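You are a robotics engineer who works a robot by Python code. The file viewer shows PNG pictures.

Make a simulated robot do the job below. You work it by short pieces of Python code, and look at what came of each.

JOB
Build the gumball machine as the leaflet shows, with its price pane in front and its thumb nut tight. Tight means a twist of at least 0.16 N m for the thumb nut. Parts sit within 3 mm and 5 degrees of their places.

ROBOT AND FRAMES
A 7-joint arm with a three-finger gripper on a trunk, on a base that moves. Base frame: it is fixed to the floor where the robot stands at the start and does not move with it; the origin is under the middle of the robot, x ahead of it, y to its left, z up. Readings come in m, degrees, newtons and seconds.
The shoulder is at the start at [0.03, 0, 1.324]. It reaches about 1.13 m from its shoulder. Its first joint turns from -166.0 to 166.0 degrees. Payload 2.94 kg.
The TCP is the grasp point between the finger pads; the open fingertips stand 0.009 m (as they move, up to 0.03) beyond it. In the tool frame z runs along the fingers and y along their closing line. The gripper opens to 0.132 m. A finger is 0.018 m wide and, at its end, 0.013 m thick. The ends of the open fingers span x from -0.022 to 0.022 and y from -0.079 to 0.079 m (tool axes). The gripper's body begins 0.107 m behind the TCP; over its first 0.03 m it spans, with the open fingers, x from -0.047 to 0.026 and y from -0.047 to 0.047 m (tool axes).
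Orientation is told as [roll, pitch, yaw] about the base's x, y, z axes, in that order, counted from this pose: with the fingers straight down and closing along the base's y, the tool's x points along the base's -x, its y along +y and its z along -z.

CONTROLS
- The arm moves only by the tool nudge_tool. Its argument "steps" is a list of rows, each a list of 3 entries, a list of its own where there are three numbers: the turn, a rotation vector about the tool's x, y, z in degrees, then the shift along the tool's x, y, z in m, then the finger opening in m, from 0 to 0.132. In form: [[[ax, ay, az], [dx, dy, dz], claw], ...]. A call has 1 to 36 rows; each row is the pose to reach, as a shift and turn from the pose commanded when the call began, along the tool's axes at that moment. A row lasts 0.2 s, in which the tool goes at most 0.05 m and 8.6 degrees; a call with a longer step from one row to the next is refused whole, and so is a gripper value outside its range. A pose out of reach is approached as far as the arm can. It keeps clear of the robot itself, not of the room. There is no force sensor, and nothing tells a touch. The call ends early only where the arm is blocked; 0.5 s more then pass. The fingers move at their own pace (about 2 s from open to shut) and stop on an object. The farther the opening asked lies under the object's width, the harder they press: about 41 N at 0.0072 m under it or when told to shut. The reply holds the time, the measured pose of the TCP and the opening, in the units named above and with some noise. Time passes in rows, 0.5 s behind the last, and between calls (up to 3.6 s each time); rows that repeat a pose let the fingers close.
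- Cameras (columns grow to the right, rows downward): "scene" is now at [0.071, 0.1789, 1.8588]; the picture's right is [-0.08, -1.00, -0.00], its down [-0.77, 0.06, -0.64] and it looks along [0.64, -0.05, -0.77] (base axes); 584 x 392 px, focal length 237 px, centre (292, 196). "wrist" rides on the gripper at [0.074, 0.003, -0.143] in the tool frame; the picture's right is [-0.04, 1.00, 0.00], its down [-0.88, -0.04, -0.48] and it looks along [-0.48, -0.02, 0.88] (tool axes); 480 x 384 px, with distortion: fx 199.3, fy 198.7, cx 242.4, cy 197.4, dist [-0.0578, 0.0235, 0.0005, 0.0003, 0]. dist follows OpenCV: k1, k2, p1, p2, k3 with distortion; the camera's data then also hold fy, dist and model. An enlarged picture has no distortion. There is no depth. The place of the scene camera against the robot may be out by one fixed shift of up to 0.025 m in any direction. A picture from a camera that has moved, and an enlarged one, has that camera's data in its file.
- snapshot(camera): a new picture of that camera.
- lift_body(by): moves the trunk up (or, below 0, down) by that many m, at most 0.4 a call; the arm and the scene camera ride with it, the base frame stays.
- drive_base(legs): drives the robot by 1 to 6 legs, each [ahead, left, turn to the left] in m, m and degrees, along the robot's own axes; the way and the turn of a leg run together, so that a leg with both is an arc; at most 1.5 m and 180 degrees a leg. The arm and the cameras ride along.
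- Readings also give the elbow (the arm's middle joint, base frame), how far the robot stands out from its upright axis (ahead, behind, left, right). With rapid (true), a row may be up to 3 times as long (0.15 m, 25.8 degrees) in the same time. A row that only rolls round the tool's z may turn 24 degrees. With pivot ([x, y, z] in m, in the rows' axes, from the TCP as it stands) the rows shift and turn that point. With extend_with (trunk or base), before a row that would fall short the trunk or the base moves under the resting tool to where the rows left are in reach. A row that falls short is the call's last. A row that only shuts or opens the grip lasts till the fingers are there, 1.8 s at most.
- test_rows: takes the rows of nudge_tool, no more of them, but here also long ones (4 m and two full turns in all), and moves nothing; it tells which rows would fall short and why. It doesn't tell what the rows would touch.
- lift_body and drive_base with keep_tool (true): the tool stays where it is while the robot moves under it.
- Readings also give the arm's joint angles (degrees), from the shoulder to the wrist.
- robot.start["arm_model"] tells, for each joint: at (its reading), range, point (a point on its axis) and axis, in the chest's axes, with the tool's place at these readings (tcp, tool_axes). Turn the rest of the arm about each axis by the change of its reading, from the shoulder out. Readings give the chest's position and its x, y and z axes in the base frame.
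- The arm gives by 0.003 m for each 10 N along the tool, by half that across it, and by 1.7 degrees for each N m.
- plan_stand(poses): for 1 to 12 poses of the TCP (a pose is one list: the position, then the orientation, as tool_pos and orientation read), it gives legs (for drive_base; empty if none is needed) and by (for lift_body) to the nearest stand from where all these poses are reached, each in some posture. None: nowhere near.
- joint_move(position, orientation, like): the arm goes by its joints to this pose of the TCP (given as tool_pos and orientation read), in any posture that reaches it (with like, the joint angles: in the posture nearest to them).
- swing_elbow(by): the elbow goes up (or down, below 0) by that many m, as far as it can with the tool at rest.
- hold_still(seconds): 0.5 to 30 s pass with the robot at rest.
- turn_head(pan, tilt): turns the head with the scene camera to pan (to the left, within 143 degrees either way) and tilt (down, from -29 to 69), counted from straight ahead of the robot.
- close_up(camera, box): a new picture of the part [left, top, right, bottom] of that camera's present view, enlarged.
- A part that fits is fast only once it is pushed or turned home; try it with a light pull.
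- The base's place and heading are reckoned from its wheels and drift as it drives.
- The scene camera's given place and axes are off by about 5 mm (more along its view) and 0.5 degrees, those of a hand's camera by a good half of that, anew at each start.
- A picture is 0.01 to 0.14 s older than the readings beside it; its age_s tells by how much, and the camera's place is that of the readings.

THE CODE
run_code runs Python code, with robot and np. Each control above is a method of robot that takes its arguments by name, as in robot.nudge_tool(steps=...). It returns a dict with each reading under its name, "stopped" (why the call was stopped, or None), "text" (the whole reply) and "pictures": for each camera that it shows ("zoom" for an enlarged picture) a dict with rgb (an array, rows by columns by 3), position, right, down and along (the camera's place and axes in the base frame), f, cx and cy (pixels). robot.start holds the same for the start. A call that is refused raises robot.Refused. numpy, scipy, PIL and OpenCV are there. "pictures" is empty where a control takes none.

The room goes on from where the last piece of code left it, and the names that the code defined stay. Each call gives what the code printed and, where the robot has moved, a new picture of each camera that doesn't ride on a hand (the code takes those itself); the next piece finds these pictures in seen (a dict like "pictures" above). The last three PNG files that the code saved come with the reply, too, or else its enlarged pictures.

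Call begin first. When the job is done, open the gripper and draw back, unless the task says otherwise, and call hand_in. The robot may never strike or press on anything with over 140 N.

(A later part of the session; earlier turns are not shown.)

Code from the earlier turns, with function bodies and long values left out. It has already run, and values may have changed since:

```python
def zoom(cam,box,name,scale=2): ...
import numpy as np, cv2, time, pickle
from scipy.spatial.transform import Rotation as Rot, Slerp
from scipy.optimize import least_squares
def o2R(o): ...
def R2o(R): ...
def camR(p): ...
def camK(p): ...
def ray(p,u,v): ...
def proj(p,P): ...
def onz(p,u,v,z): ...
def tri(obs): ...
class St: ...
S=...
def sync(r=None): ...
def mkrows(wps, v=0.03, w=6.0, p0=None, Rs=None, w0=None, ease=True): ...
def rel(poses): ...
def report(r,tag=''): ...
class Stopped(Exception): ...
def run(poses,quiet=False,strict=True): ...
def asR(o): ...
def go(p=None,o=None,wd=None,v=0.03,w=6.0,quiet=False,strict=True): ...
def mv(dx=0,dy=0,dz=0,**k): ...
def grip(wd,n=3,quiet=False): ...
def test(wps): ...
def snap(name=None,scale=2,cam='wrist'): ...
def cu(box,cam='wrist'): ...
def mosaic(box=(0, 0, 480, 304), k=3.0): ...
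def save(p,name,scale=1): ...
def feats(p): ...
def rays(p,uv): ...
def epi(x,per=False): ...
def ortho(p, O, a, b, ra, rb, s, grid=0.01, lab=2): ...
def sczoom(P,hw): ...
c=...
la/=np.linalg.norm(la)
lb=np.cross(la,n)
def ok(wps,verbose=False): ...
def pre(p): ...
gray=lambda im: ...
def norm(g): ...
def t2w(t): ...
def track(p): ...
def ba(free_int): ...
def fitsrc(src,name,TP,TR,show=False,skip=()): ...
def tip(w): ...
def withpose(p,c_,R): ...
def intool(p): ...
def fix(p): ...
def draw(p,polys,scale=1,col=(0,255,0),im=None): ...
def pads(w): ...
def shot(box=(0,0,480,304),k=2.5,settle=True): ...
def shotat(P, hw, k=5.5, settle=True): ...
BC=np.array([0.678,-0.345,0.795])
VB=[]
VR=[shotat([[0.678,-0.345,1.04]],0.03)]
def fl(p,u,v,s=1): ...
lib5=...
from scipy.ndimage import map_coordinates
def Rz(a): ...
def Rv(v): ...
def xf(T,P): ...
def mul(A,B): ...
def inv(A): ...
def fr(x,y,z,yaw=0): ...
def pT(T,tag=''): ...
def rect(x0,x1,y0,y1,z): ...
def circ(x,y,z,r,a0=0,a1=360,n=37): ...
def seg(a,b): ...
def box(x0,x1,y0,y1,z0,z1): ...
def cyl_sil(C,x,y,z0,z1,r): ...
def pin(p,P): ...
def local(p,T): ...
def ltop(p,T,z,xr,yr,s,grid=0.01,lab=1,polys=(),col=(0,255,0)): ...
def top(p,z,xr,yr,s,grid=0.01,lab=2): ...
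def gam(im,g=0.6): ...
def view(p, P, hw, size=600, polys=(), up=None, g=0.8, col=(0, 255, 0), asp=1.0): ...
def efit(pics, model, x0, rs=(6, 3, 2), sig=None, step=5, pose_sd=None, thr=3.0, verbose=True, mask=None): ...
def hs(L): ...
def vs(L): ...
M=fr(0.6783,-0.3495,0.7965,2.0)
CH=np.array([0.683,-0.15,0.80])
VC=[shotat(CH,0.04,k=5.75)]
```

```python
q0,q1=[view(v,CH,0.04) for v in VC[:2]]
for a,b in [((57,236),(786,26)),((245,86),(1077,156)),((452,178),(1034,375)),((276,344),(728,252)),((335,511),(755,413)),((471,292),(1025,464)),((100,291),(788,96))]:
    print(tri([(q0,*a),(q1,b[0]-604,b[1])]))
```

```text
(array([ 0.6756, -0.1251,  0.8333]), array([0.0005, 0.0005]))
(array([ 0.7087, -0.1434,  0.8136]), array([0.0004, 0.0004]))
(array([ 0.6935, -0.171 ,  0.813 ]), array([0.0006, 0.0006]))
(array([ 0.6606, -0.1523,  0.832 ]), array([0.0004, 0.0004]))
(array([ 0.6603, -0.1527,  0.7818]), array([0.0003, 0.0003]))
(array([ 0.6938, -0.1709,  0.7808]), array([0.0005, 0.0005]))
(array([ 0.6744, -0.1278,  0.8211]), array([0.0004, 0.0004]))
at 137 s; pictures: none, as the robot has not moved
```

```python
def chute_edges(L,Wd,h0,h1,C=None):
    l,w=L/2,Wd/2; E=[]
    for s in(-1,1):
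        E+= [seg([-l,s*w,h0],[l,s*w,h1]),seg([-l,s*(w-0.003),h0],[l,s*(w-0.003),h1])]
    for sx in(-1,1):
        for sy in(-1,1):
            fx=C is None or C[0]*sx>l; fy=C is None or C[1]*sy>w
            if fx or fy: E.append(seg([sx*l,sy*w,0],[sx*l,sy*w,h1 if sx>0 else h0]))
    for s in(-1,1):
        if C is None or C[0]*s>l: E.append(seg([s*l,-w,0],[s*l,w,0]))
        if C is None or C[1]*s>w: E.append(seg([-l,s*w,0],[l,s*w,0]))
    return E
def m(x,i,C):
    T=fr(*x[:4]); return [xf(T,e) for e in chute_edges(*x[4:],C=xf(inv(T),C))]
x=efit(VC[:2],m,[0.6846,-0.148,0.781,150.7,0.038,0.0315,0.032,0.0515],rs=(8,4,2),pose_sd=0.0005); print(x*1000, efit.sd*1000)
Pch=fr(*x[:4]); Dch=x[4:]
save(hs([view(v,CH,0.04,polys=m(x,0,v['position']))['im'] for v in efit.cams]),'a.png')
def base_edges(d=(-0.0294,0.0218,0.0189,0.0057,-0.0385,0.0379,0.0169,0.004)):
    a,b,c_,e,f_,g,h,z=d
    return [rect(a-b,a+b,-c_,c_,z),rect(e-g,e+g,f_-h,f_+h,z)]
def plate_edges(hw,z0,z1,C,hy=None):
    # silhouette + top edges of a square plate
    hy=hw if hy is None else hy; E=[]
    for s in(-1,1):
        E.append(seg([s*hw,-hy,z0 if C[0]*s>hw else z1],[s*hw,hy,z0 if C[0]*s>hw else z1]))
        E.append(seg([-hw,s*hy,z0 if C[1]*s>hy else z1],[hw,s*hy,z0 if C[1]*s>hy else z1]))
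    return E
def m(x,i,C):
    T=fr(*x[:4]); Cl=xf(inv(T),C)
    return [xf(T,e) for e in base_edges(x[4:12])+plate_edges(x[12],-x[13],0,Cl)+cyl_sil(Cl,0,0,0.03,0.12,0.004)]
x=efit(VB,m,[0.6783,-0.3495,0.7965,2,-0.0294,0.0218,0.0189,0.0057,-0.0385,0.0379,0.0169,0.004,0.078,0.015],rs=(5,3,2),pose_sd=0.0005); print(x*1000, efit.sd*1000)
save(hs([view(v,BC,0.11,750,polys=m(x,0,v['position']))['im'] for v in efit.cams]),'b.png')
```

```text
fit: inliers ['190/191', '207/216'] med [0.08, 0.11]
  cam shifts mm [[0.16, 0.13, 0.25], [-0.16, -0.13, -0.25]]
[   684.5269   -148.1173    781.7659 151058.4854     37.8314     31.8638     31.8287     51.7147] [  0.6604   0.6291   1.7653 217.5207   0.2672   0.19     0.3946   0.4476]
  fit: inliers ['454/469', '465/486'] med [0.17, 0.16]
  cam shifts mm [[-0.09, 0.1, 0.12], [0.09, -0.1, -0.12]]
[ 678.4316 -349.1503  794.2418 2216.4667  -29.9864   21.8967   18.8928    5.0578  -39.027    37.9211   16.9421    6.4638   79.7199   10.3195] [ 0.4815  0.5036  1.1621 64.426   0.1729  0.1449  0.135   0.1739  0.1856  0.1911  0.1146  0.348   0.2841  0.685 ]
at 137 s; pictures: a.png, b.png
```

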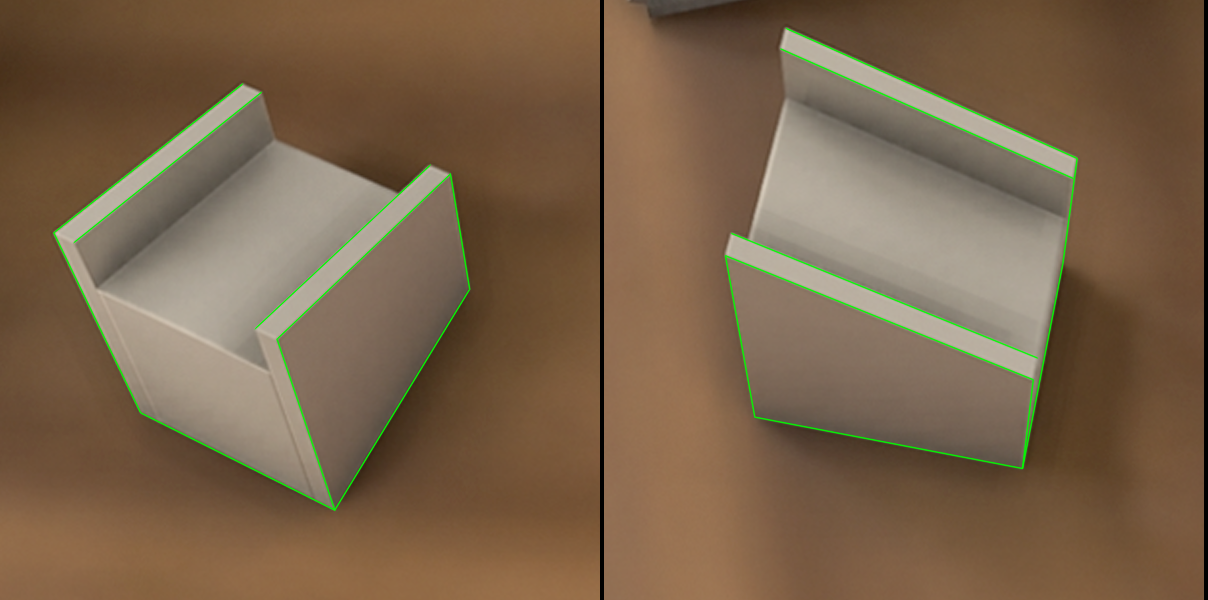

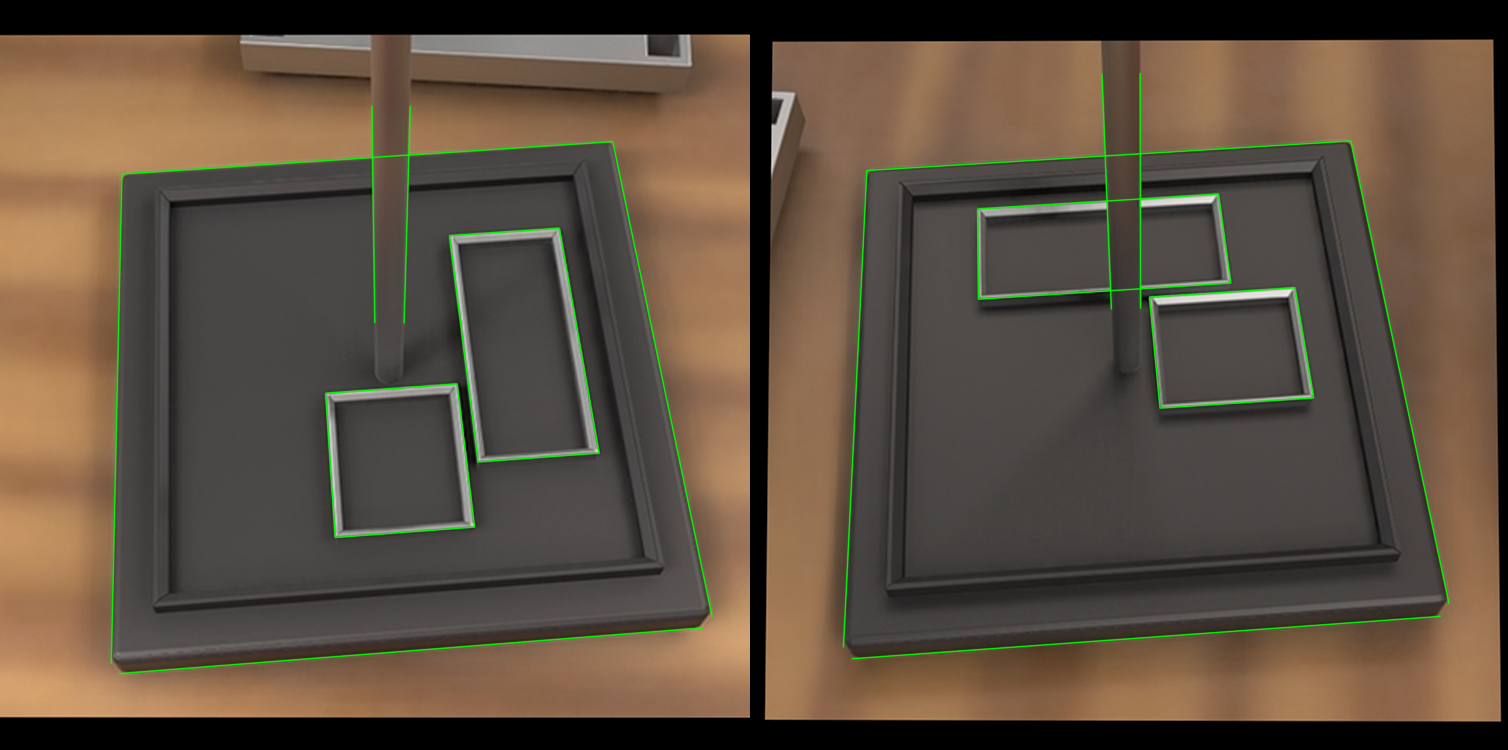

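```python
lib6 = r'''
def rebias(pics):
    d=np.mean([p['T'][0]-p['cmd'][0] for p in pics],0); a=np.mean([Rot.from_matrix(p['cmd'][1].T@p['T'][1]).as_rotvec() for p in pics],0)
    print('rebias',np.round(d*1000,2),np.round(np.degrees(a),2)); S.p=S.p+d; S.R=S.R@Rot.from_rotvec(a).as_matrix()
def grasp(P,pt,o,w,depth=0.0125):
    # tool pose with the point 'depth' behind the fingertips at pt (part frame), orientation o in the part frame
    R=P[1]@o2R(o); return (xf(P,pt)-R[:,2]*(tip(w)-depth),R)
def goT(T,dz=0,back=0,**k): return go(T[0]+[0,0,dz]-T[1][:,2]*back,T[1],**k)
def J(): print(S.r['joint angles'],S.r['elbow'])
def Tof(x): return (np.array(x[:3],float),Rv(x[3:6]))
def fitpose(pics,edges,T0,sig=None,**k):
    # 6-dof fit; edges(Clocal) in the part frame
    def m(x,i,C):
        T=mul(T0,Tof(x)); return [xf(T,e) for e in edges(xf(inv(T),C))]
    x=efit(pics,m,np.zeros(6),sig=[0.01]*3+[5]*3 if sig is None else sig,**k)
    print('  delta mm',np.round(x[:3]*1000,2),'deg',np.round(x[3:],2),'sd',np.round(efit.sd*[1000,1000,1000,1,1,1],2))
    return mul(T0,Tof(x))
def ov(p,T,edges): return [xf(T,e) for e in edges(xf(inv(T),p['position']))]
FLAT=[0.01,0.01,0.003,1e-3,1e-3,5]
def tpads(T,w): return [xf(T,e) for e in pads(w)]
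'''
open('lib6.py','w').write(lib6); exec(lib6)
M=fr(0.6784,-0.3492,0.7957,2.2); ZT=0.7817
rebias(VB+VC)
Gch=grasp(Pch,[0.001,0,0.029],[0,-20,0],0.032); pT(Gch)
grip(0.052)
ok([([0.76,-0.19,0.98],Gch[1]),(Gch[0]+[0,0,0.08],Gch[1]),Gch],True)
go([0.76,-0.19,0.98],Gch[1]); goT(Gch,back=0.07); J()
p=shotat(CH,0.045,k=5.75)
chE=lambda C: chute_edges(0.038,0.032,0.032,0.052,C)
P1=fitpose([p],chE,Pch,sig=[0.003,0.003,0.0005,1e-3,1e-3,2])
save(view(p,CH,0.05,700,polys=ov(p,P1,chE)+tpads(Gch,0.052))['im'],'a.png')
```

```text
rebias [-1.07  1.8  -1.05] [ 0.    0.14 -0.  ]
 [ 688.83 -150.49  827.01] [180.    20.   -28.94]
 pos [0.7978, -0.1982, 1.0001] ori [0.1, 0.1, 60.1] w 0.0525 err [-1.1  0.   1.1] [0.1 0.1 0.1] 
every row is in reach
 pos [0.7602, -0.1905, 0.979] ori [-0.2, -20.2, 151.0] w 0.0525 err [ 0.2 -0.5 -1. ] [ 0.3  0.1 -0.1] 
 pos [0.711, -0.1632, 0.8943] ori [-0.1, -20.2, 150.9] w 0.0525 err [ 1.2 -1.1  1.5] [ 0.2  0.1 -0.2] 
[-6.9, 61.6, 8.7, 72.2, 14.7, 54.6, -154.2] [0.4996, -0.2446, 1.4547]
numpy/_core/fromnumeric.py:3860: RuntimeWarning: Mean of empty slice.
  return _methods._mean(a, axis=axis, dtype=dtype,
numpy/_core/_methods.py:144: RuntimeWarning: invalid value encountered in scalar divide
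  ret = ret.dtype.type(ret / rcount)
  fit: inliers ['0/236'] med [nan]
  delta mm [0. 0. 0.] deg [0. 0. 0.] sd [3.  3.  0.5 0.  0.  2. ]
at 145 s; pictures: scene, a.png
```

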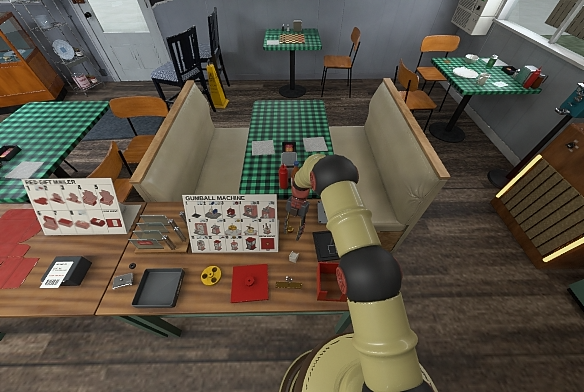

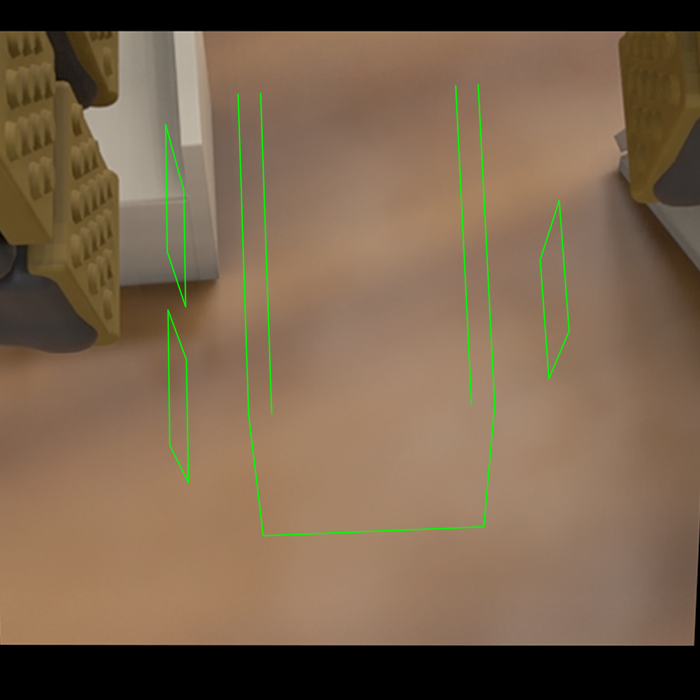

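```python
z=sczoom([0.72,-0.17,0.8],0.25); save(z,'a.png',2)
p=shot(settle=False); save(p['rgb'][::-1,::-1],'b.png')
print(S.r['text'])
```

```text
time: 145.5
tool_pos: [0.7115, -0.1618, 0.8943]
orientation: [-0.1, -20.2, 150.9]
width: 0.0525
joint angles: [-7.0, 61.6, 8.7, 72.1, 14.7, 54.5, -154.2]
elbow: [0.4996, -0.2446, 1.4547]
trunk travel left (down, up): [-0.374, 0.166]
robot x, y, heading: [0.0546, -0.2952, 0.2]
stands out: [0.794, 0.27, 0.276, 0.27]
chest position: [0.062, -0.2945, 1.3095]
chest axes: [[1.0, 0.0027, -0.0067], [-0.0027, 1.0, -0.0018], [0.0067, 0.0018, 1.0]]
head pan, tilt: [-4.5, 50.0]
at 145 s; pictures: a.png, b.png
```

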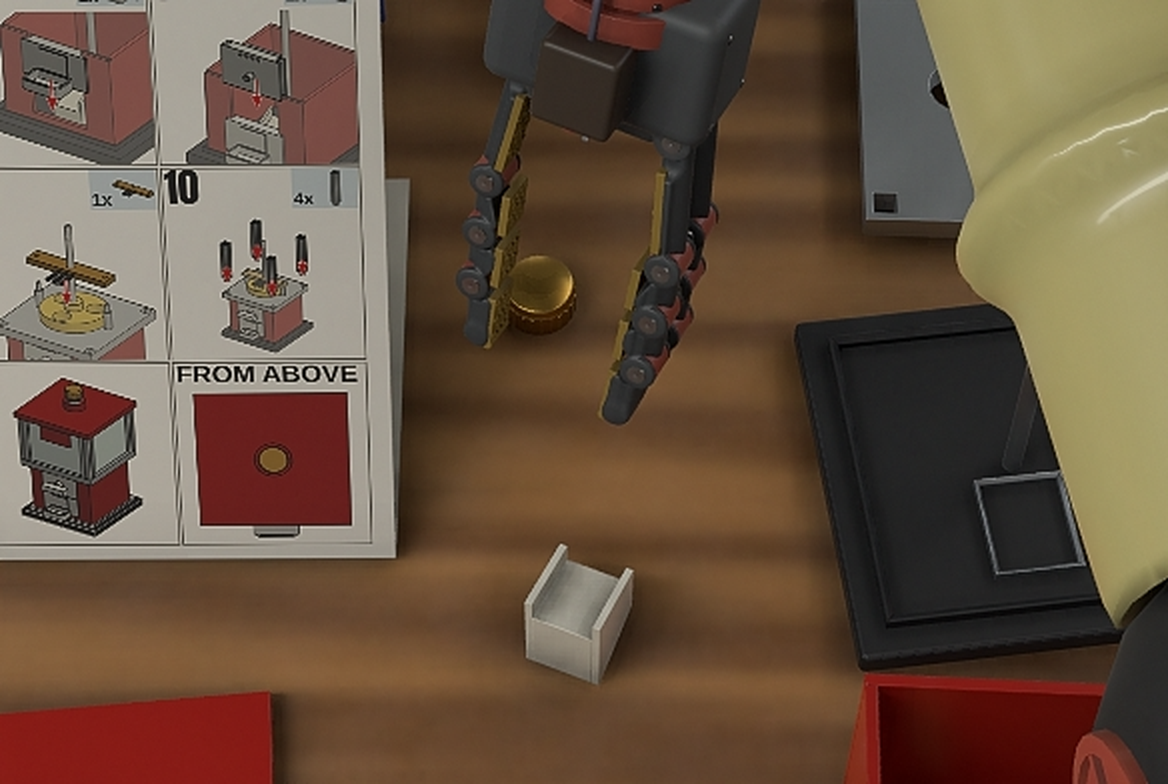

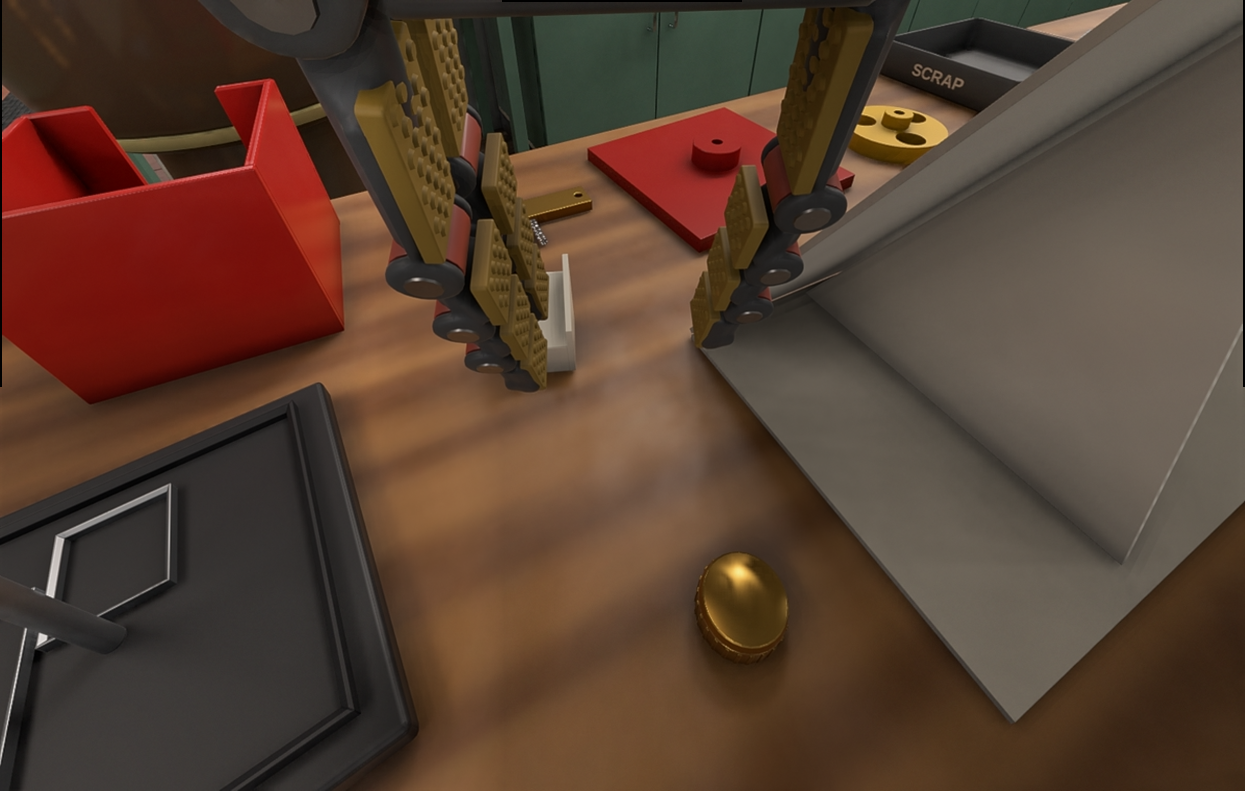

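```python
# near-right bottom corner of the low end as seen in the last picture
print(onz(*fl(p,576,369),ZT))
mv(dz=0.02,quiet=True); mv(dx=-0.05,dy=-0.015)
p=shotat([0.63,-0.16,0.8],0.05,k=5.75)
q=view(p,[0.63,-0.16,0.8],0.05,700); save(q['im'],'a.png')
```

```text
[ 0.6486 -0.1538  0.7817]
 pos [0.6639, -0.1802, 0.9142] ori [-0.4, -19.9, 151.0] w 0.0525 err [ 4.1 -3.1  1.4] [ 0.3 -0.3 -0.2]
at 148 s; pictures: scene, a.png
```

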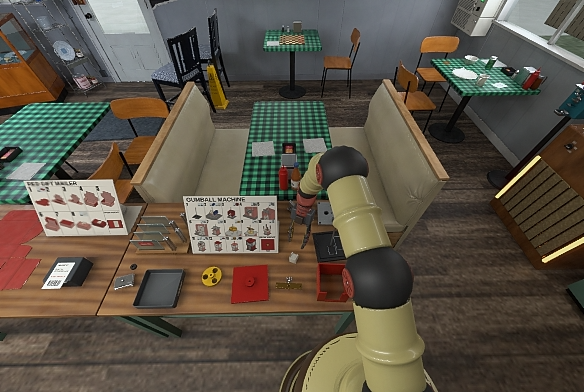

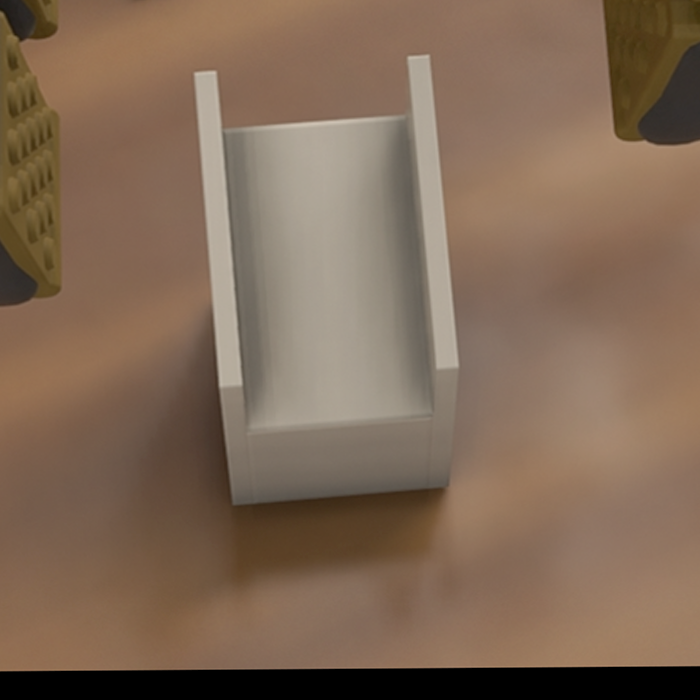

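```python
report(S.r); print(p['T'][0]-p['cmd'][0])
a=onz(q,233,504,ZT); b=onz(q,448,486,ZT); d=a-b; print(a,b,np.linalg.norm(d))
yaw=np.degrees(np.arctan2(d[1],d[0]))-90; ctr=(a+b)/2+Rz(yaw)@[0.019,0,0]
Pch=fitpose([p],chE,fr(*ctr,yaw),sig=[0.003,0.003,0.0005,1e-3,1e-3,2]); pT(Pch)
Gch=grasp(Pch,[0.001,0,0.029],[0,-20,0],0.032)
goT(Gch,back=0.05)
CH=xf(Pch,[0,0,0.02]); p=shotat(CH,0.045,k=5.75); report(S.r)
P1=fitpose([p],chE,Pch,sig=[0.003,0.003,0.0005,1e-3,1e-3,2])
save(view(p,CH,0.05,600,polys=ov(p,P1,chE)+tpads(Gch,0.052))['im'],'a.png')
```

```text
pos [0.6609, -0.1792, 0.9137] ori [-0.2, -20.1, 150.9] w 0.0525 err [ 1.1 -2.1  0.9] [ 0.2 -0.  -0.2] 
[ 0.0002 -0.0025  0.0013]
[ 0.6337 -0.1824  0.7817] [ 0.6478 -0.154   0.7817] 0.03173088131082876
  fit: inliers ['208/213'] med [0.15]
  delta mm [ 0.07  0.07 -0.28] deg [0.   0.   0.16] sd [0.22 0.04 0.36 0.   0.   0.17]
 [ 623.64 -159.8   781.42] [  0.     0.   153.68]
 pos [0.6448, -0.169, 0.8756] ori [0.2, -20.3, 153.7] w 0.0525 err [1.4 0.6 1.9] [-0.   0.4  0.1] 
 pos [0.6449, -0.1692, 0.8757] ori [0.2, -20.3, 153.6] w 0.0525 err [1.5 0.4 2. ] [-0.   0.4 -0. ] 
  fit: inliers ['206/255'] med [0.2]
  delta mm [-0.25  0.24 -0.12] deg [ 0.    0.   -0.15] sd [0.18 0.03 0.3  0.   0.   0.14]
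at 149 s; pictures: scene, a.png
```

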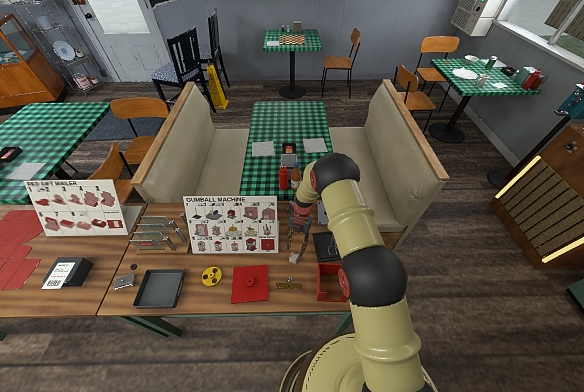

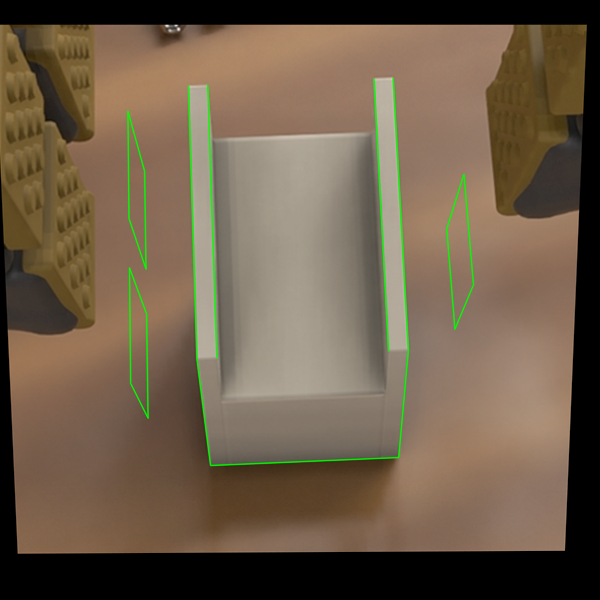

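```python
goT(Gch,v=0.015); grip(0.027,4)
mv(dz=0.05,v=0.015)
def inhand(Hguess,edges,hw,ctr=(0,0,0),name='a.png',sig=None,rs=(8,4,2),size=600,**k):
    Pw=xf(mul((S.p,S.R),Hguess),ctr); p=shotat(Pw,hw,k=5.75); pt=intool(p)
    H=fitpose([pt],edges,Hguess,sig=[0.002]*3+[2]*3 if sig is None else sig,rs=rs,**k)
    if name: save(view(pt,xf(H,ctr),hw,size,polys=ov(pt,H,edges))['im'],name)
    inhand.p=p
    return H
H=inhand(mul(inv(Gch),Pch),chE,0.045,(0,0,0.02))
```

```text
pos [0.6279, -0.1616, 0.8265] ori [0.2, -20.3, 153.6] w 0.0525 err [-0.1  0.4 -0.2] [-0.   0.4 -0. ] 
 pos [0.6277, -0.1618, 0.8268] ori [-0.4, -20.1, 153.9] w 0.0322 err [-0.3  0.2  0.1] [ 0.4 -0.1  0.1] 
 pos [0.6278, -0.1628, 0.8769] ori [-0.4, -20.1, 153.9] w 0.0322 err [-0.2 -0.8  0.2] [ 0.4 -0.1  0.1] 
  fit: inliers ['307/321'] med [0.22]
  delta mm [-0.42  0.16 -1.33] deg [0.16 0.23 0.06] sd [0.3  0.12 0.25 0.18 0.83 0.18]
at 155 s; pictures: scene, a.png
```

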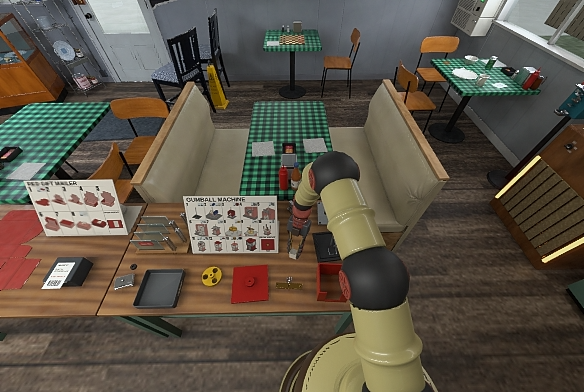

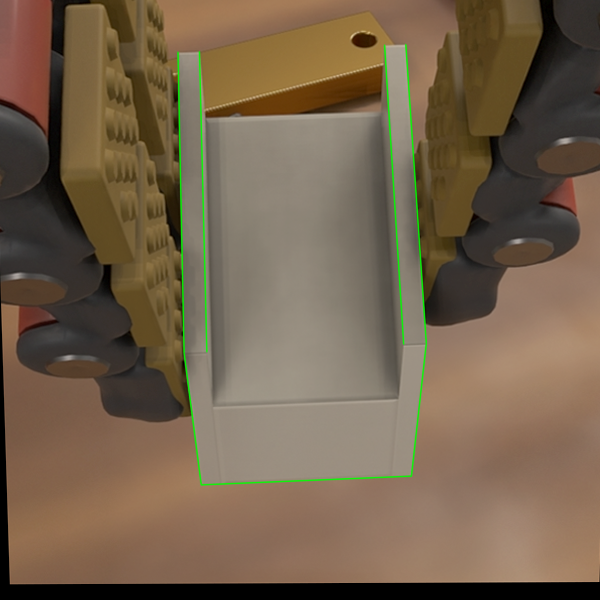

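```python
lib7 = r'''
def sdbox(P,b):
    b=np.array(b,float).reshape(3,2); q=np.abs(P-b.mean(1))-(b[:,1]-b[:,0])/2
    return np.linalg.norm(np.maximum(q,0),axis=1)+np.minimum(q.max(1),0)
def sdcap(P,a,b,r):
    a=np.array(a,float);b=np.array(b,float); t=np.clip((P-a)@(b-a)/((b-a)@(b-a)),0,1); return np.linalg.norm(P-a-t[:,None]*(b-a),axis=1)-r
def hand_sd(P,w,fingers=True):
    t=tip(w); D={'body':sdbox(P,[-0.026,0.026,-0.047,0.047,-0.172,-0.107]),'box':sdbox(P,[-0.047,-0.02,-0.027,0.027,-0.153,-0.112]),
      'cam':np.minimum(sdbox(P,[0.058,0.094,-0.014,0.018,-0.178,-0.135]),sdbox(P,[0.02,0.07,-0.008,0.008,-0.176,-0.15])),
      'wrist':np.minimum(sdcap(P,[0,0,-0.18],[0,0,-0.2],0.034),sdcap(P,[0,0,-0.23],[0,0,-0.27],0.048))}
    if fingers:
        f=[]
        for s,xs in((-1,[0]),(1,[-0.013,0.013])):
            for x in xs:
                f.append(sdbox(P,[x-0.009,x+0.009]+sorted([s*w/2,s*(w/2+0.0135)])+[t-0.021,t]))
                f.append(sdbox(P,[x-0.009,x+0.009]+sorted([s*(w/2+0.001),s*(w/2+0.02)])+[t-0.086,t-0.021]))
                f.append(sdcap(P,[x,s*(w/2+0.013),t-0.08],[x,s*0.034,-0.107],0.0095))
        D['fing']=np.min(f,0)
    return D
def cloud(polys,ds=0.003):
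    o=[]
    for L in polys:
        for a,b in zip(L[:-1],L[1:]): k=max(2,int(np.linalg.norm(b-a)/ds)+1); o.append(np.linspace(a,b,k))
    return np.vstack(o)
if 'OBS' not in globals(): OBS={}
def clear(poses,obs=None,skip=()):
    obs=OBS if obs is None else obs; out={}
    for nme,(P,r) in obs.items():
        if nme in skip: continue
        best=(9,'',0)
        for i,(p,R,w) in enumerate(poses):
            Q=(P-p)@R; Q=Q[np.linalg.norm(Q+[0,0,0.13],axis=1)<0.26]
            if len(Q)==0: continue
            for k,d in hand_sd(Q,w).items():
                if d.min()-r<best[0]: best=(d.min()-r,k,i)
        out[nme]=best
    return out
def pclear(poses,obs=None,skip=(),lim=0.04):
    c_=clear(poses,obs,skip); print('  clear',{k:(round(v[0]*1000,1),v[1],v[2]) for k,v in c_.items() if v[0]<lim}); return c_
class Near(Exception): pass
def go(p=None,o=None,wd=None,v=0.03,w=6.0,quiet=False,strict=True,margin=0.006,skip=()):
    wps=[(S.p if p is None else p,asR(o),S.w if wd is None else wd)]
    wa=max(S.w,S.r['width']) if wd is None else wd
    c_=clear([(a,b,wa) for a,b,_ in mkrows(wps,0.008,3)],skip=skip); bad={k:v_ for k,v_ in c_.items() if v_[0]<margin}
    if bad: raise Near(str(bad))
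    if np.linalg.norm(np.array(wps[0][0])-S.p)>0.03 or np.linalg.norm(Rot.from_matrix(S.R.T@wps[0][1]).as_rotvec())>0.1:
        if not ok([(wps[0][0],wps[0][1])]): raise Near('reach')
    return run(mkrows(wps,v,w),quiet,strict)
def ok(wps,verbose=False):
    rows=rel([(np.array(p,float),asR(o),S.w) for p,o in wps]); r=robot.test_rows(steps=rows)
    good='every row is in reach' in r['text']
    if verbose or not good: print(r['text'][:400])
    return good
def inhand(Hguess,edges,hw,ctr=(0,0,0),name='a.png',sig=None,rs=(8,4,2),size=600,**k):
    Pw=xf(mul((S.p,S.R),Hguess),ctr); p=shotat(Pw,hw,k=5.75); pt=intool(p)
    H=fitpose([pt],edges,Hguess,sig=[0.002]*3+[2]*3 if sig is None else sig,rs=rs,**k)
    if name: save(view(pt,xf(H,ctr),hw,size,polys=ov(pt,H,edges))['im'],name)
    inhand.p=p
    return H
'''
open('lib7.py','w').write(lib7); exec(lib7)
def leafcloud():
    P=lambda u,v: c+u*la+v*lb
    return cloud([np.array([P(-0.243,-0.153),P(0.177,-0.153),P(0.177,0.148),P(-0.243,0.148),P(-0.243,-0.153)])],0.005),cloud([seg(P(-0.243,v),P(0.177,v)) for v in np.linspace(-0.15,0.148,16)],0.02)
OBS['leaf']=(np.vstack(leafcloud()),0.002)
OBS['rod']=(cloud([xf(M,seg([0,0,0],[0,0,0.278]))]),0.004)
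OBS['housing']=(cloud([xf(fr(0.475,-0.315,ZT,-7),e) for e in box(-0.065,0.065,-0.065,0.065,0,0.11)]),0.002)
Tgt=mul(M,fr(-0.030,0,0,0)); G=mul(Tgt,inv(H)); pT(G)
pclear([(G[0]+[0,0,dz],G[1],0.046) for dz in (0,0.02,0.04)])
go([0.56,-0.12,1.0],quiet=True); go([0.56,-0.12,1.0],G[1]); J()
go(G[0]+[-0.03,0,0.13],G[1]); go(G[0]+[-0.0,0,0.018]); J()
```

```text
[ 643.75 -350.57  842.26] [-179.83   20.23 -177.8 ]
  clear {'rod': (np.float64(19.2), 'fing', 2)}
 pos [0.5599, -0.1194, 1.0011] ori [0.0, -20.2, 2.1] w 0.0322 err [-0.1  0.6  1.1] [ 0.2  0.  -0. ] 
[-24.0, -1.2, 61.3, 95.8, 124.1, -8.9, -103.6] [0.2737, -0.2081, 1.6128]
 pos [0.6136, -0.3522, 0.9741] ori [0.1, -20.2, 2.1] w 0.0322 err [-0.2 -1.6  1.8] [ 0.2  0.  -0. ] 
 pos [0.6434, -0.3507, 0.8598] ori [0.1, -20.3, 2.1] w 0.0322 err [-0.4 -0.1 -0.5] [ 0.3 -0.1 -0. ] 
[7.3, 17.8, 70.1, 73.2, 111.7, 3.5, -120.3] [0.3738, -0.3316, 1.4917]
at 168 s; pictures: scene
```

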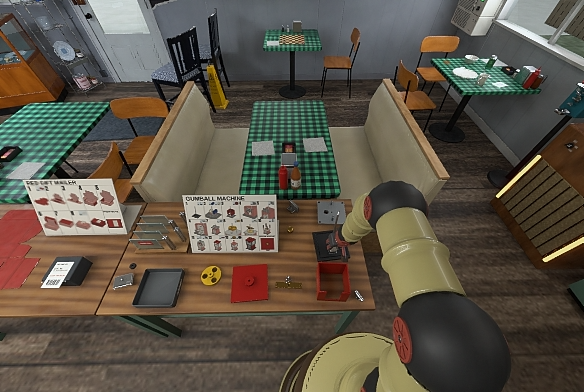

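```python
def baseE(C,rod=True):
    return base_edges((-0.030,0.0219,0.0189,0.005,-0.039,0.0379,0.0169,0.005))+plate_edges(0.0797,-0.0118,-0.0015,C)
def relfit(p,Tfix,fixE,H,heldE,sigH=None,sigF=None,rs=(6,3,2),maskF=None):
    # both poses in the tool frame, from one picture
    pt=intool(p); F0=mul(inv(p['T']),Tfix)
    F=fitpose([pt],fixE,F0,sig=[0.001]*3+[0.08,0.08,0.2] if sigF is None else sigF,rs=rs,mask=maskF)
    H1=fitpose([pt],heldE,H,sig=[0.0005]*3+[0.5]*3 if sigH is None else sigH,rs=(4,2)) if heldE else H
    return pt,F,H1
p=shotat(M[0],0.1,k=5.75)
pt,F,H1=relfit(p,M,baseE,H,chE)
pT(mul(inv(F),H1),'chute in machine'); print((p['T'][0]-p['cmd'][0])*1000)
save(view(pt,xf(F,[-0.02,0,0]),0.1,900,polys=ov(pt,F,baseE)+ov(pt,H1,chE))['im'],'a.png')
```

```text
fit: inliers ['522/973'] med [0.26]
  delta mm [-0.83  0.43 -0.47] deg [ 0.   -0.03  0.02] sd [0.03 0.04 0.06 0.06 0.05 0.03]
  fit: inliers ['283/321'] med [0.2]
  delta mm [ 0.13 -0.04 -0.13] deg [-0.1   0.03  0.08] sd [0.17 0.12 0.19 0.17 0.42 0.16]
chute in machine [-30.23  -0.44  17.43] [ 0.14  0.17 -0.02]
[-1.1054 -0.2147 -0.91  ]
at 168 s; pictures: scene, a.png
```

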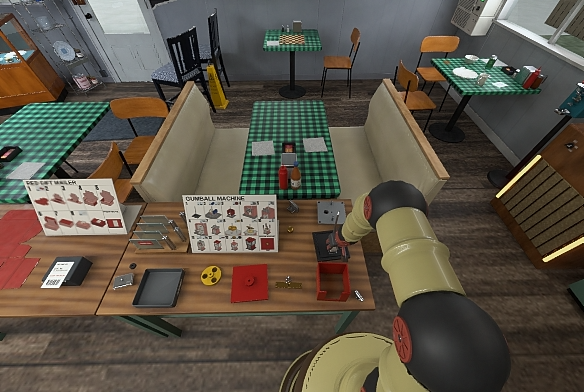

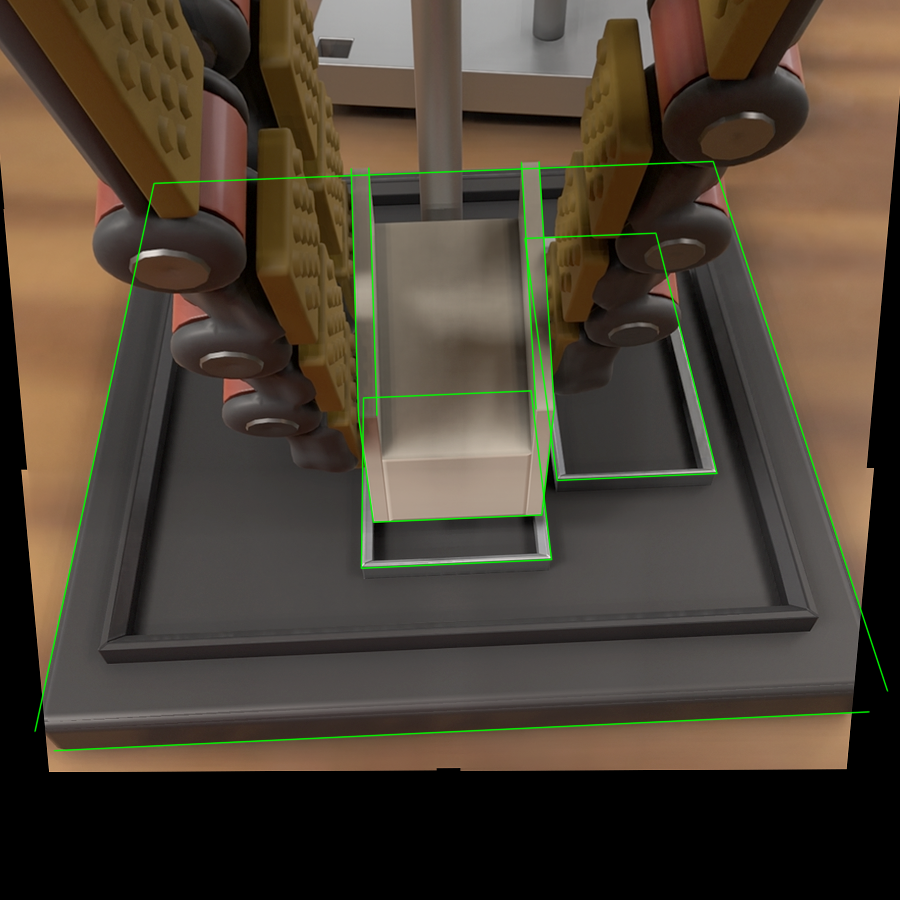

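```python
def corr(cur,tgt,Tfix,v=0.006,rot=True,**k):
    # cur, tgt: part poses in the fixed frame; move the tool by the same rigid motion
    Dw=mul(mul(Tfix,tgt),inv(mul(Tfix,cur)))
    if not rot: Dw=(Tfix[1]@(tgt[0]-cur[0]),np.eye(3))
    Gn=mul(Dw,(S.p,S.R)); return go(Gn[0],Gn[1],v=v,**k)
corr(mul(inv(F),H1),fr(-0.03,0,0.006),M,rot=False)
p=shotat(M[0],0.09,k=5.75); pt,F,H1=relfit(p,M,baseE,H,chE); cur=mul(inv(F),H1); pT(cur,'chute in machine')
if np.linalg.norm(cur[0][:2]-[-0.03,0])<0.0008:
    corr(cur,fr(-0.03,0,-0.0003),M,rot=False,v=0.003)
    p=shotat(M[0],0.09,k=5.75); pt,F,H1=relfit(p,M,baseE,H,chE); cur=mul(inv(F),H1); pT(cur,'chute in machine')
save(view(pt,xf(F,[-0.03,0,0.01]),0.05,700,polys=ov(pt,F,baseE))['im'],'a.png')
```

```text
pos [0.6451, -0.3504, 0.8485] ori [0.1, -20.2, 2.1] w 0.0322 err [ 1.1 -0.3 -0.3] [ 0.2  0.  -0. ] 
  fit: inliers ['372/1004'] med [0.44]
  delta mm [-0.76  0.73  0.03] deg [-0.02 -0.04  0.02] sd [0.07 0.04 0.07 0.06 0.06 0.06]
  fit: inliers ['294/321'] med [0.19]
  delta mm [ 0.16  0.01 -0.19] deg [-0.05 -0.    0.11] sd [0.17 0.11 0.19 0.16 0.42 0.16]
chute in machine [-28.82  -0.35   5.61] [0.16 0.16 0.06]
at 169 s; pictures: scene, a.png
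```

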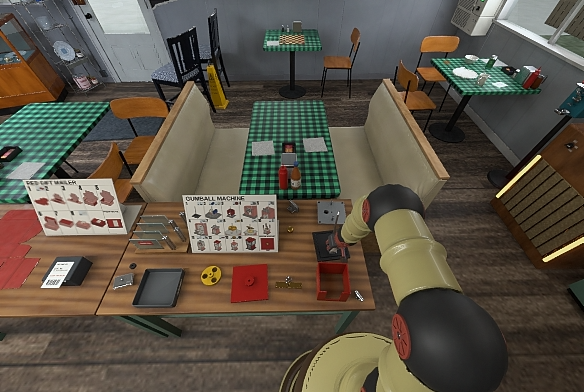

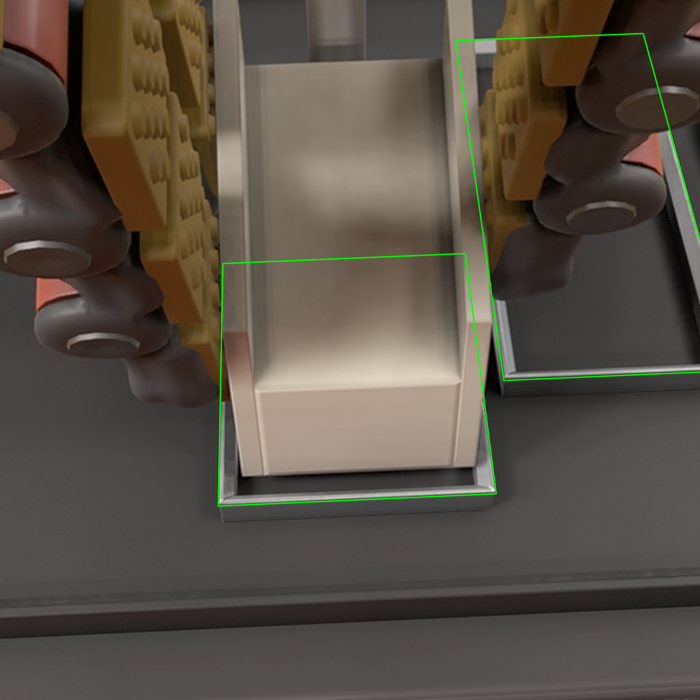

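```python
corr(cur,fr(-0.03,0,0.0045),M,rot=False,v=0.003)
p=shotat(M[0],0.09,k=5.75); pt,F,H1=relfit(p,M,baseE,H,chE); cur=mul(inv(F),H1); pT(cur,'chute in machine')
if np.linalg.norm(cur[0][:2]-[-0.03,0])<0.001:
    corr(cur,fr(-0.03,0,-0.0003),M,rot=False,v=0.003)
    p=shotat(M[0],0.09,k=5.75); pt,F,H1=relfit(p,M,baseE,H,chE); cur=mul(inv(F),H1); pT(cur,'chute in machine')
save(view(pt,xf(F,[-0.03,0,0.01]),0.05,600,polys=ov(pt,F,baseE))['im'],'a.png')
```

```text
pos [0.6436, -0.3501, 0.8475] ori [0.1, -20.3, 2.1] w 0.0322 err [ 0.8 -0.3 -0.2] [ 0.3 -0.1 -0. ] 
  fit: inliers ['391/997'] med [0.37]
  delta mm [0.07 0.8  0.44] deg [-0.02 -0.08  0.02] sd [0.05 0.04 0.08 0.06 0.06 0.04]
  fit: inliers ['294/321'] med [0.2]
  delta mm [ 0.07  0.03 -0.07] deg [-0.02 -0.11  0.09] sd [0.17 0.12 0.18 0.17 0.42 0.16]
chute in machine [-30.49   0.07   4.89] [ 0.24  0.02 -0.  ]
 pos [0.643, -0.3494, 0.8431] ori [0.1, -20.2, 2.1] w 0.0322 err [-0.3  0.5  0.6] [ 0.2  0.  -0. ] 
  fit: inliers ['343/1003'] med [0.26]
  delta mm [-0.04  0.61 -0.8 ] deg [-0.04  0.04  0.06] sd [0.06 0.05 0.09 0.06 0.05 0.05]
  fit: inliers ['281/321'] med [0.24]
  delta mm [0.4  0.05 0.05] deg [-0.01  0.05  0.14] sd [0.18 0.13 0.19 0.18 0.43 0.17]
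chute in machine [-30.43   0.54   1.98] [0.27 0.08 0.05]
at 171 s; pictures: scene, a.png
```

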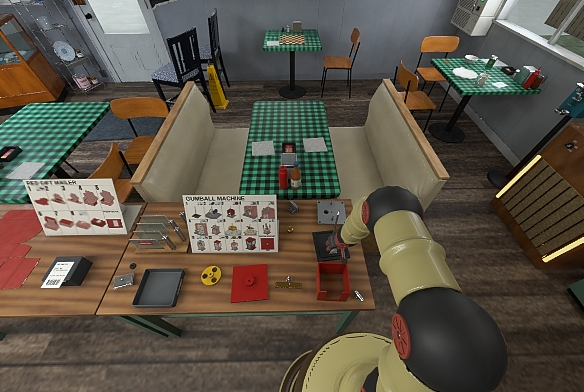

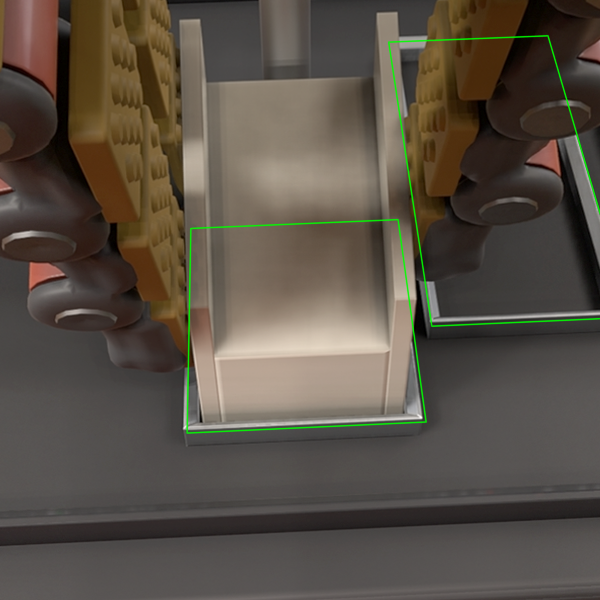

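```python
mv(dz=-0.0015,v=0.003); grip(0.044,3)
go(S.p-S.R[:,2]*0.07,v=0.015); grip(0.11,3)
p=shotat(M[0],0.1,k=5.75)
pt=intool(p); F=fitpose([pt],baseE,mul(inv(p['T']),M),sig=[0.001]*3+[0.08,0.08,0.2])
Hc=fitpose([pt],chE,mul(F,fr(-0.03,0,0)),sig=[0.002]*3+[1]*3); pT(mul(inv(F),Hc),'chute in machine')
save(view(pt,xf(F,[-0.02,0,0]),0.1,800,polys=ov(pt,F,baseE)+ov(pt,Hc,chE))['im'],'a.png')
```

```text
pos [0.6431, -0.3495, 0.8431] ori [0.1, -20.2, 2.1] w 0.0322 err [-0.2  0.4  2.1] [ 0.2  0.  -0. ] 
 pos [0.6438, -0.3494, 0.8412] ori [0.1, -19.9, 1.9] w 0.0439 err [0.5 0.5 0.2] [ 0.2  0.3 -0.2] 
 pos [0.619, -0.3506, 0.9069] ori [0.1, -19.9, 1.9] w 0.0439 err [-0.1 -0.   0.2] [ 0.2  0.3 -0.2] 
 pos [0.6188, -0.3501, 0.9066] ori [-0.1, -20.1, 2.1] w 0.1098 err [-0.3  0.5 -0.1] [ 0.1  0.1 -0.1] 
  fit: inliers ['629/797'] med [0.22]
  delta mm [-0.47  1.1   0.83] deg [ 0.01 -0.06  0.01] sd [0.05 0.04 0.08 0.06 0.04 0.03]
  fit: inliers ['211/236'] med [0.22]
  delta mm [-0.28 -0.1   0.73] deg [0.23 0.05 0.06] sd [0.37 0.2  0.47 0.29 0.91 0.27]
chute in machine [-30.28  -0.1    0.73] [0.23 0.05 0.06]
at 177 s; pictures: scene, a.png
```

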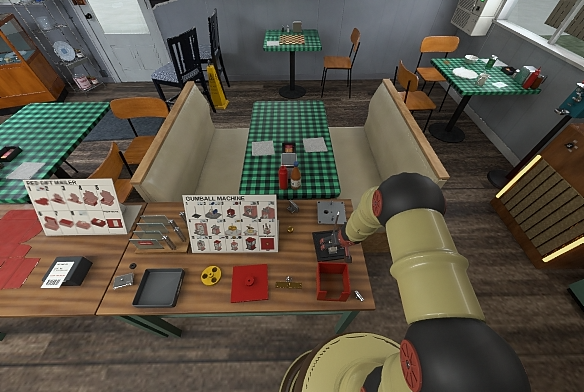

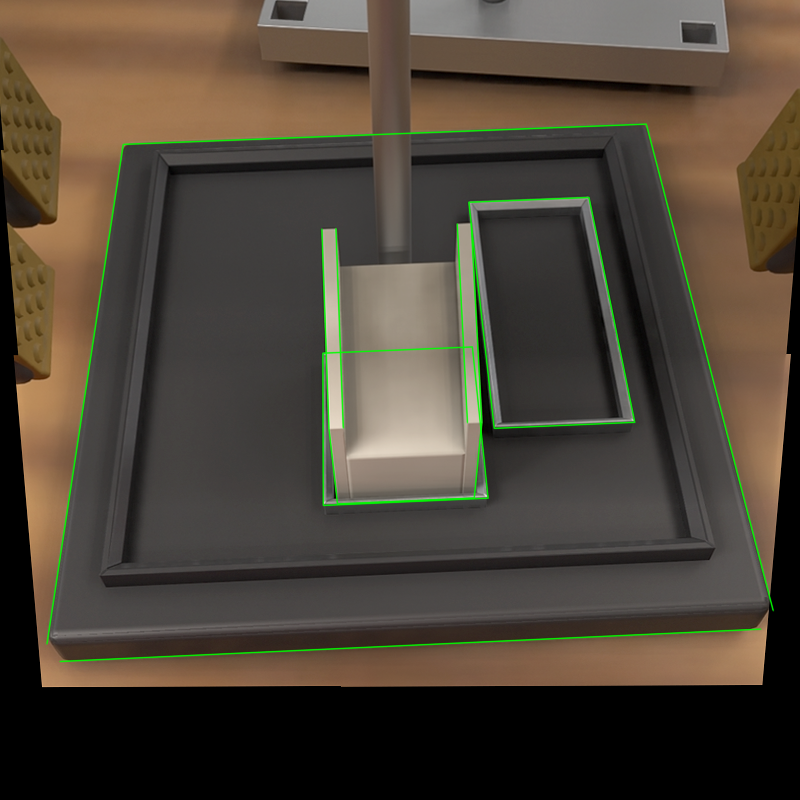

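```python
v=VC[2]
a=onz(*fl(v,87,196),ZT); b=onz(*fl(v,270,222),ZT); print(a,b,np.linalg.norm(a-b))
for h in (0.03,0.035,0.04): print(h,[onz(*fl(v,*q),ZT+h)[:2] for q in((88,137),(282,169),(291,108),(100,83))])
J(); 
go([0.58,-0.3,1.0],[0,-20,0],quiet=True)
r=robot.joint_move(position=[0.56,-0.22,1.15],orientation=[0,0,0],like=[-5,20,10,110,0,40,5]); sync(r); J()
```

```text
[ 0.8971 -0.0457  0.7817] [ 0.9485 -0.0925  0.7817] 0.06953032389929385
0.03 [array([ 0.8999, -0.0418]), array([ 0.9499, -0.0905]), array([ 0.9691, -0.0705]), array([ 0.917 , -0.0233])]
0.035 [array([ 0.8978, -0.0451]), array([ 0.947 , -0.0931]), array([ 0.9659, -0.0734]), array([ 0.9146, -0.0268])]
0.04 [array([ 0.8957, -0.0484]), array([ 0.9441, -0.0956]), array([ 0.9628, -0.0762]), array([ 0.9123, -0.0304])]
[7.6, 10.8, 67.5, 82.7, 108.0, 3.4, -117.0] [0.3502, -0.3314, 1.5368]
[-8.9, 7.6, 25.1, 108.2, 0.1, 38.9, 8.8] [0.2629, -0.2671, 1.7163]
at 182 s; pictures: scene
```

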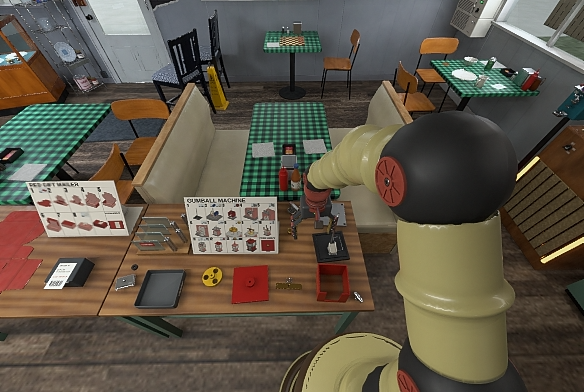

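```python
lib8 = r'''
AM=robot.start['arm_model']
def fk(q,r=None):
    r=S.r if r is None else r
    R=np.eye(3); t=np.zeros(3); pts=[];axs=[]
    for i in range(7):
        p0=np.array(AM['point'][i]); a=np.array(AM['axis'][i]); a=a/np.linalg.norm(a)
        pts.append(R@p0+t); axs.append(R@a)
        Ri=Rot.from_rotvec(a*np.radians(q[i]-AM['at'][i])).as_matrix(); t=R@(p0-Ri@p0)+t; R=R@Ri
    Ca=np.array(r['chest axes']).T; cp=np.array(r['chest position'])
    return np.array(pts)@Ca.T+cp,np.array(axs)@Ca.T,Ca@(R@np.array(AM['tcp'])+t)+cp
def armclear():
    pts,ax,tcp=fk(S.r['joint angles']); wc=pts[5]; d=-ax[4]; o={}
    for k,(P,r) in OBS.items():
        dd=np.minimum(np.minimum(sdcap(P,wc,wc+d*0.06,0.048),sdcap(P,wc+d*0.08,wc+d*0.4,0.065)),sdcap(P,pts[3],pts[2],0.08)).min()-r
        if dd<0.1: o[k]=round(dd*1000)
    print('  arm clear',o,'joints',S.r['joint angles'],'chest z',S.r['chest position'][2])
'''
open('lib8.py','w').write(lib8); exec(lib8)
Pbx=fr(0.931,-0.060,ZT,-44)
Gbx=grasp(Pbx,[0,0,0.029],[0,-25,90],0.07); pT(Gbx)
pclear([(Gbx[0]+[0,0,dz],Gbx[1],0.09) for dz in (0,0.05,0.1)],lim=0.1)
grip(0.095)
go([0.72,-0.2,1.12],[0,-10,46]); armclear()
go([0.88,-0.14,1.0],Gbx[1]); armclear()
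goT(Gbx,dz=0.03,back=0.06); armclear()
BX=xf(Pbx,[0,0,0.018]); p=shotat(BX,0.06,k=5.75)
def boxE(C,L=0.07,Wd=0.028,h=0.036):
    l,w=L/2,Wd/2; E=plate_edges(l,0,h,C,w)
    return E
save(view(p,BX,0.06,700,polys=ov(p,Pbx,boxE))['im'],'a.png')
```

```text
[926.36 -64.81 825.03] [-180.   25. -134.]
  clear {'leaf': (np.float64(13.3), 'wrist', 0)}
 pos [0.5586, -0.2206, 1.1493] ori [-0.2, 0.2, 0.1] w 0.0943 err [-1.2 -0.4 -0.7] [-0.1  0.1  0. ] 
 pos [0.7197, -0.1993, 1.1196] ori [0.0, -10.0, 46.1] w 0.0943 err [-0.3  0.7 -0.4] [ 0.  -0.   0.1] 
  arm clear {} joints [-5.7, 23.6, 23.7, 88.4, 10.9, 36.8, -48.5] chest z 1.3263
Traceback (most recent call last):
  File "code42", line 26, in <module>
    go([0.88,-0.14,1.0],Gbx[1]); armclear()
    ~~^^^^^^^^^^^^^^^^^^^^^^^^^
Near: {'leaf': (np.float64(-0.002455192824601599), 'fing', 21)}
at 187 s; pictures: scene
```

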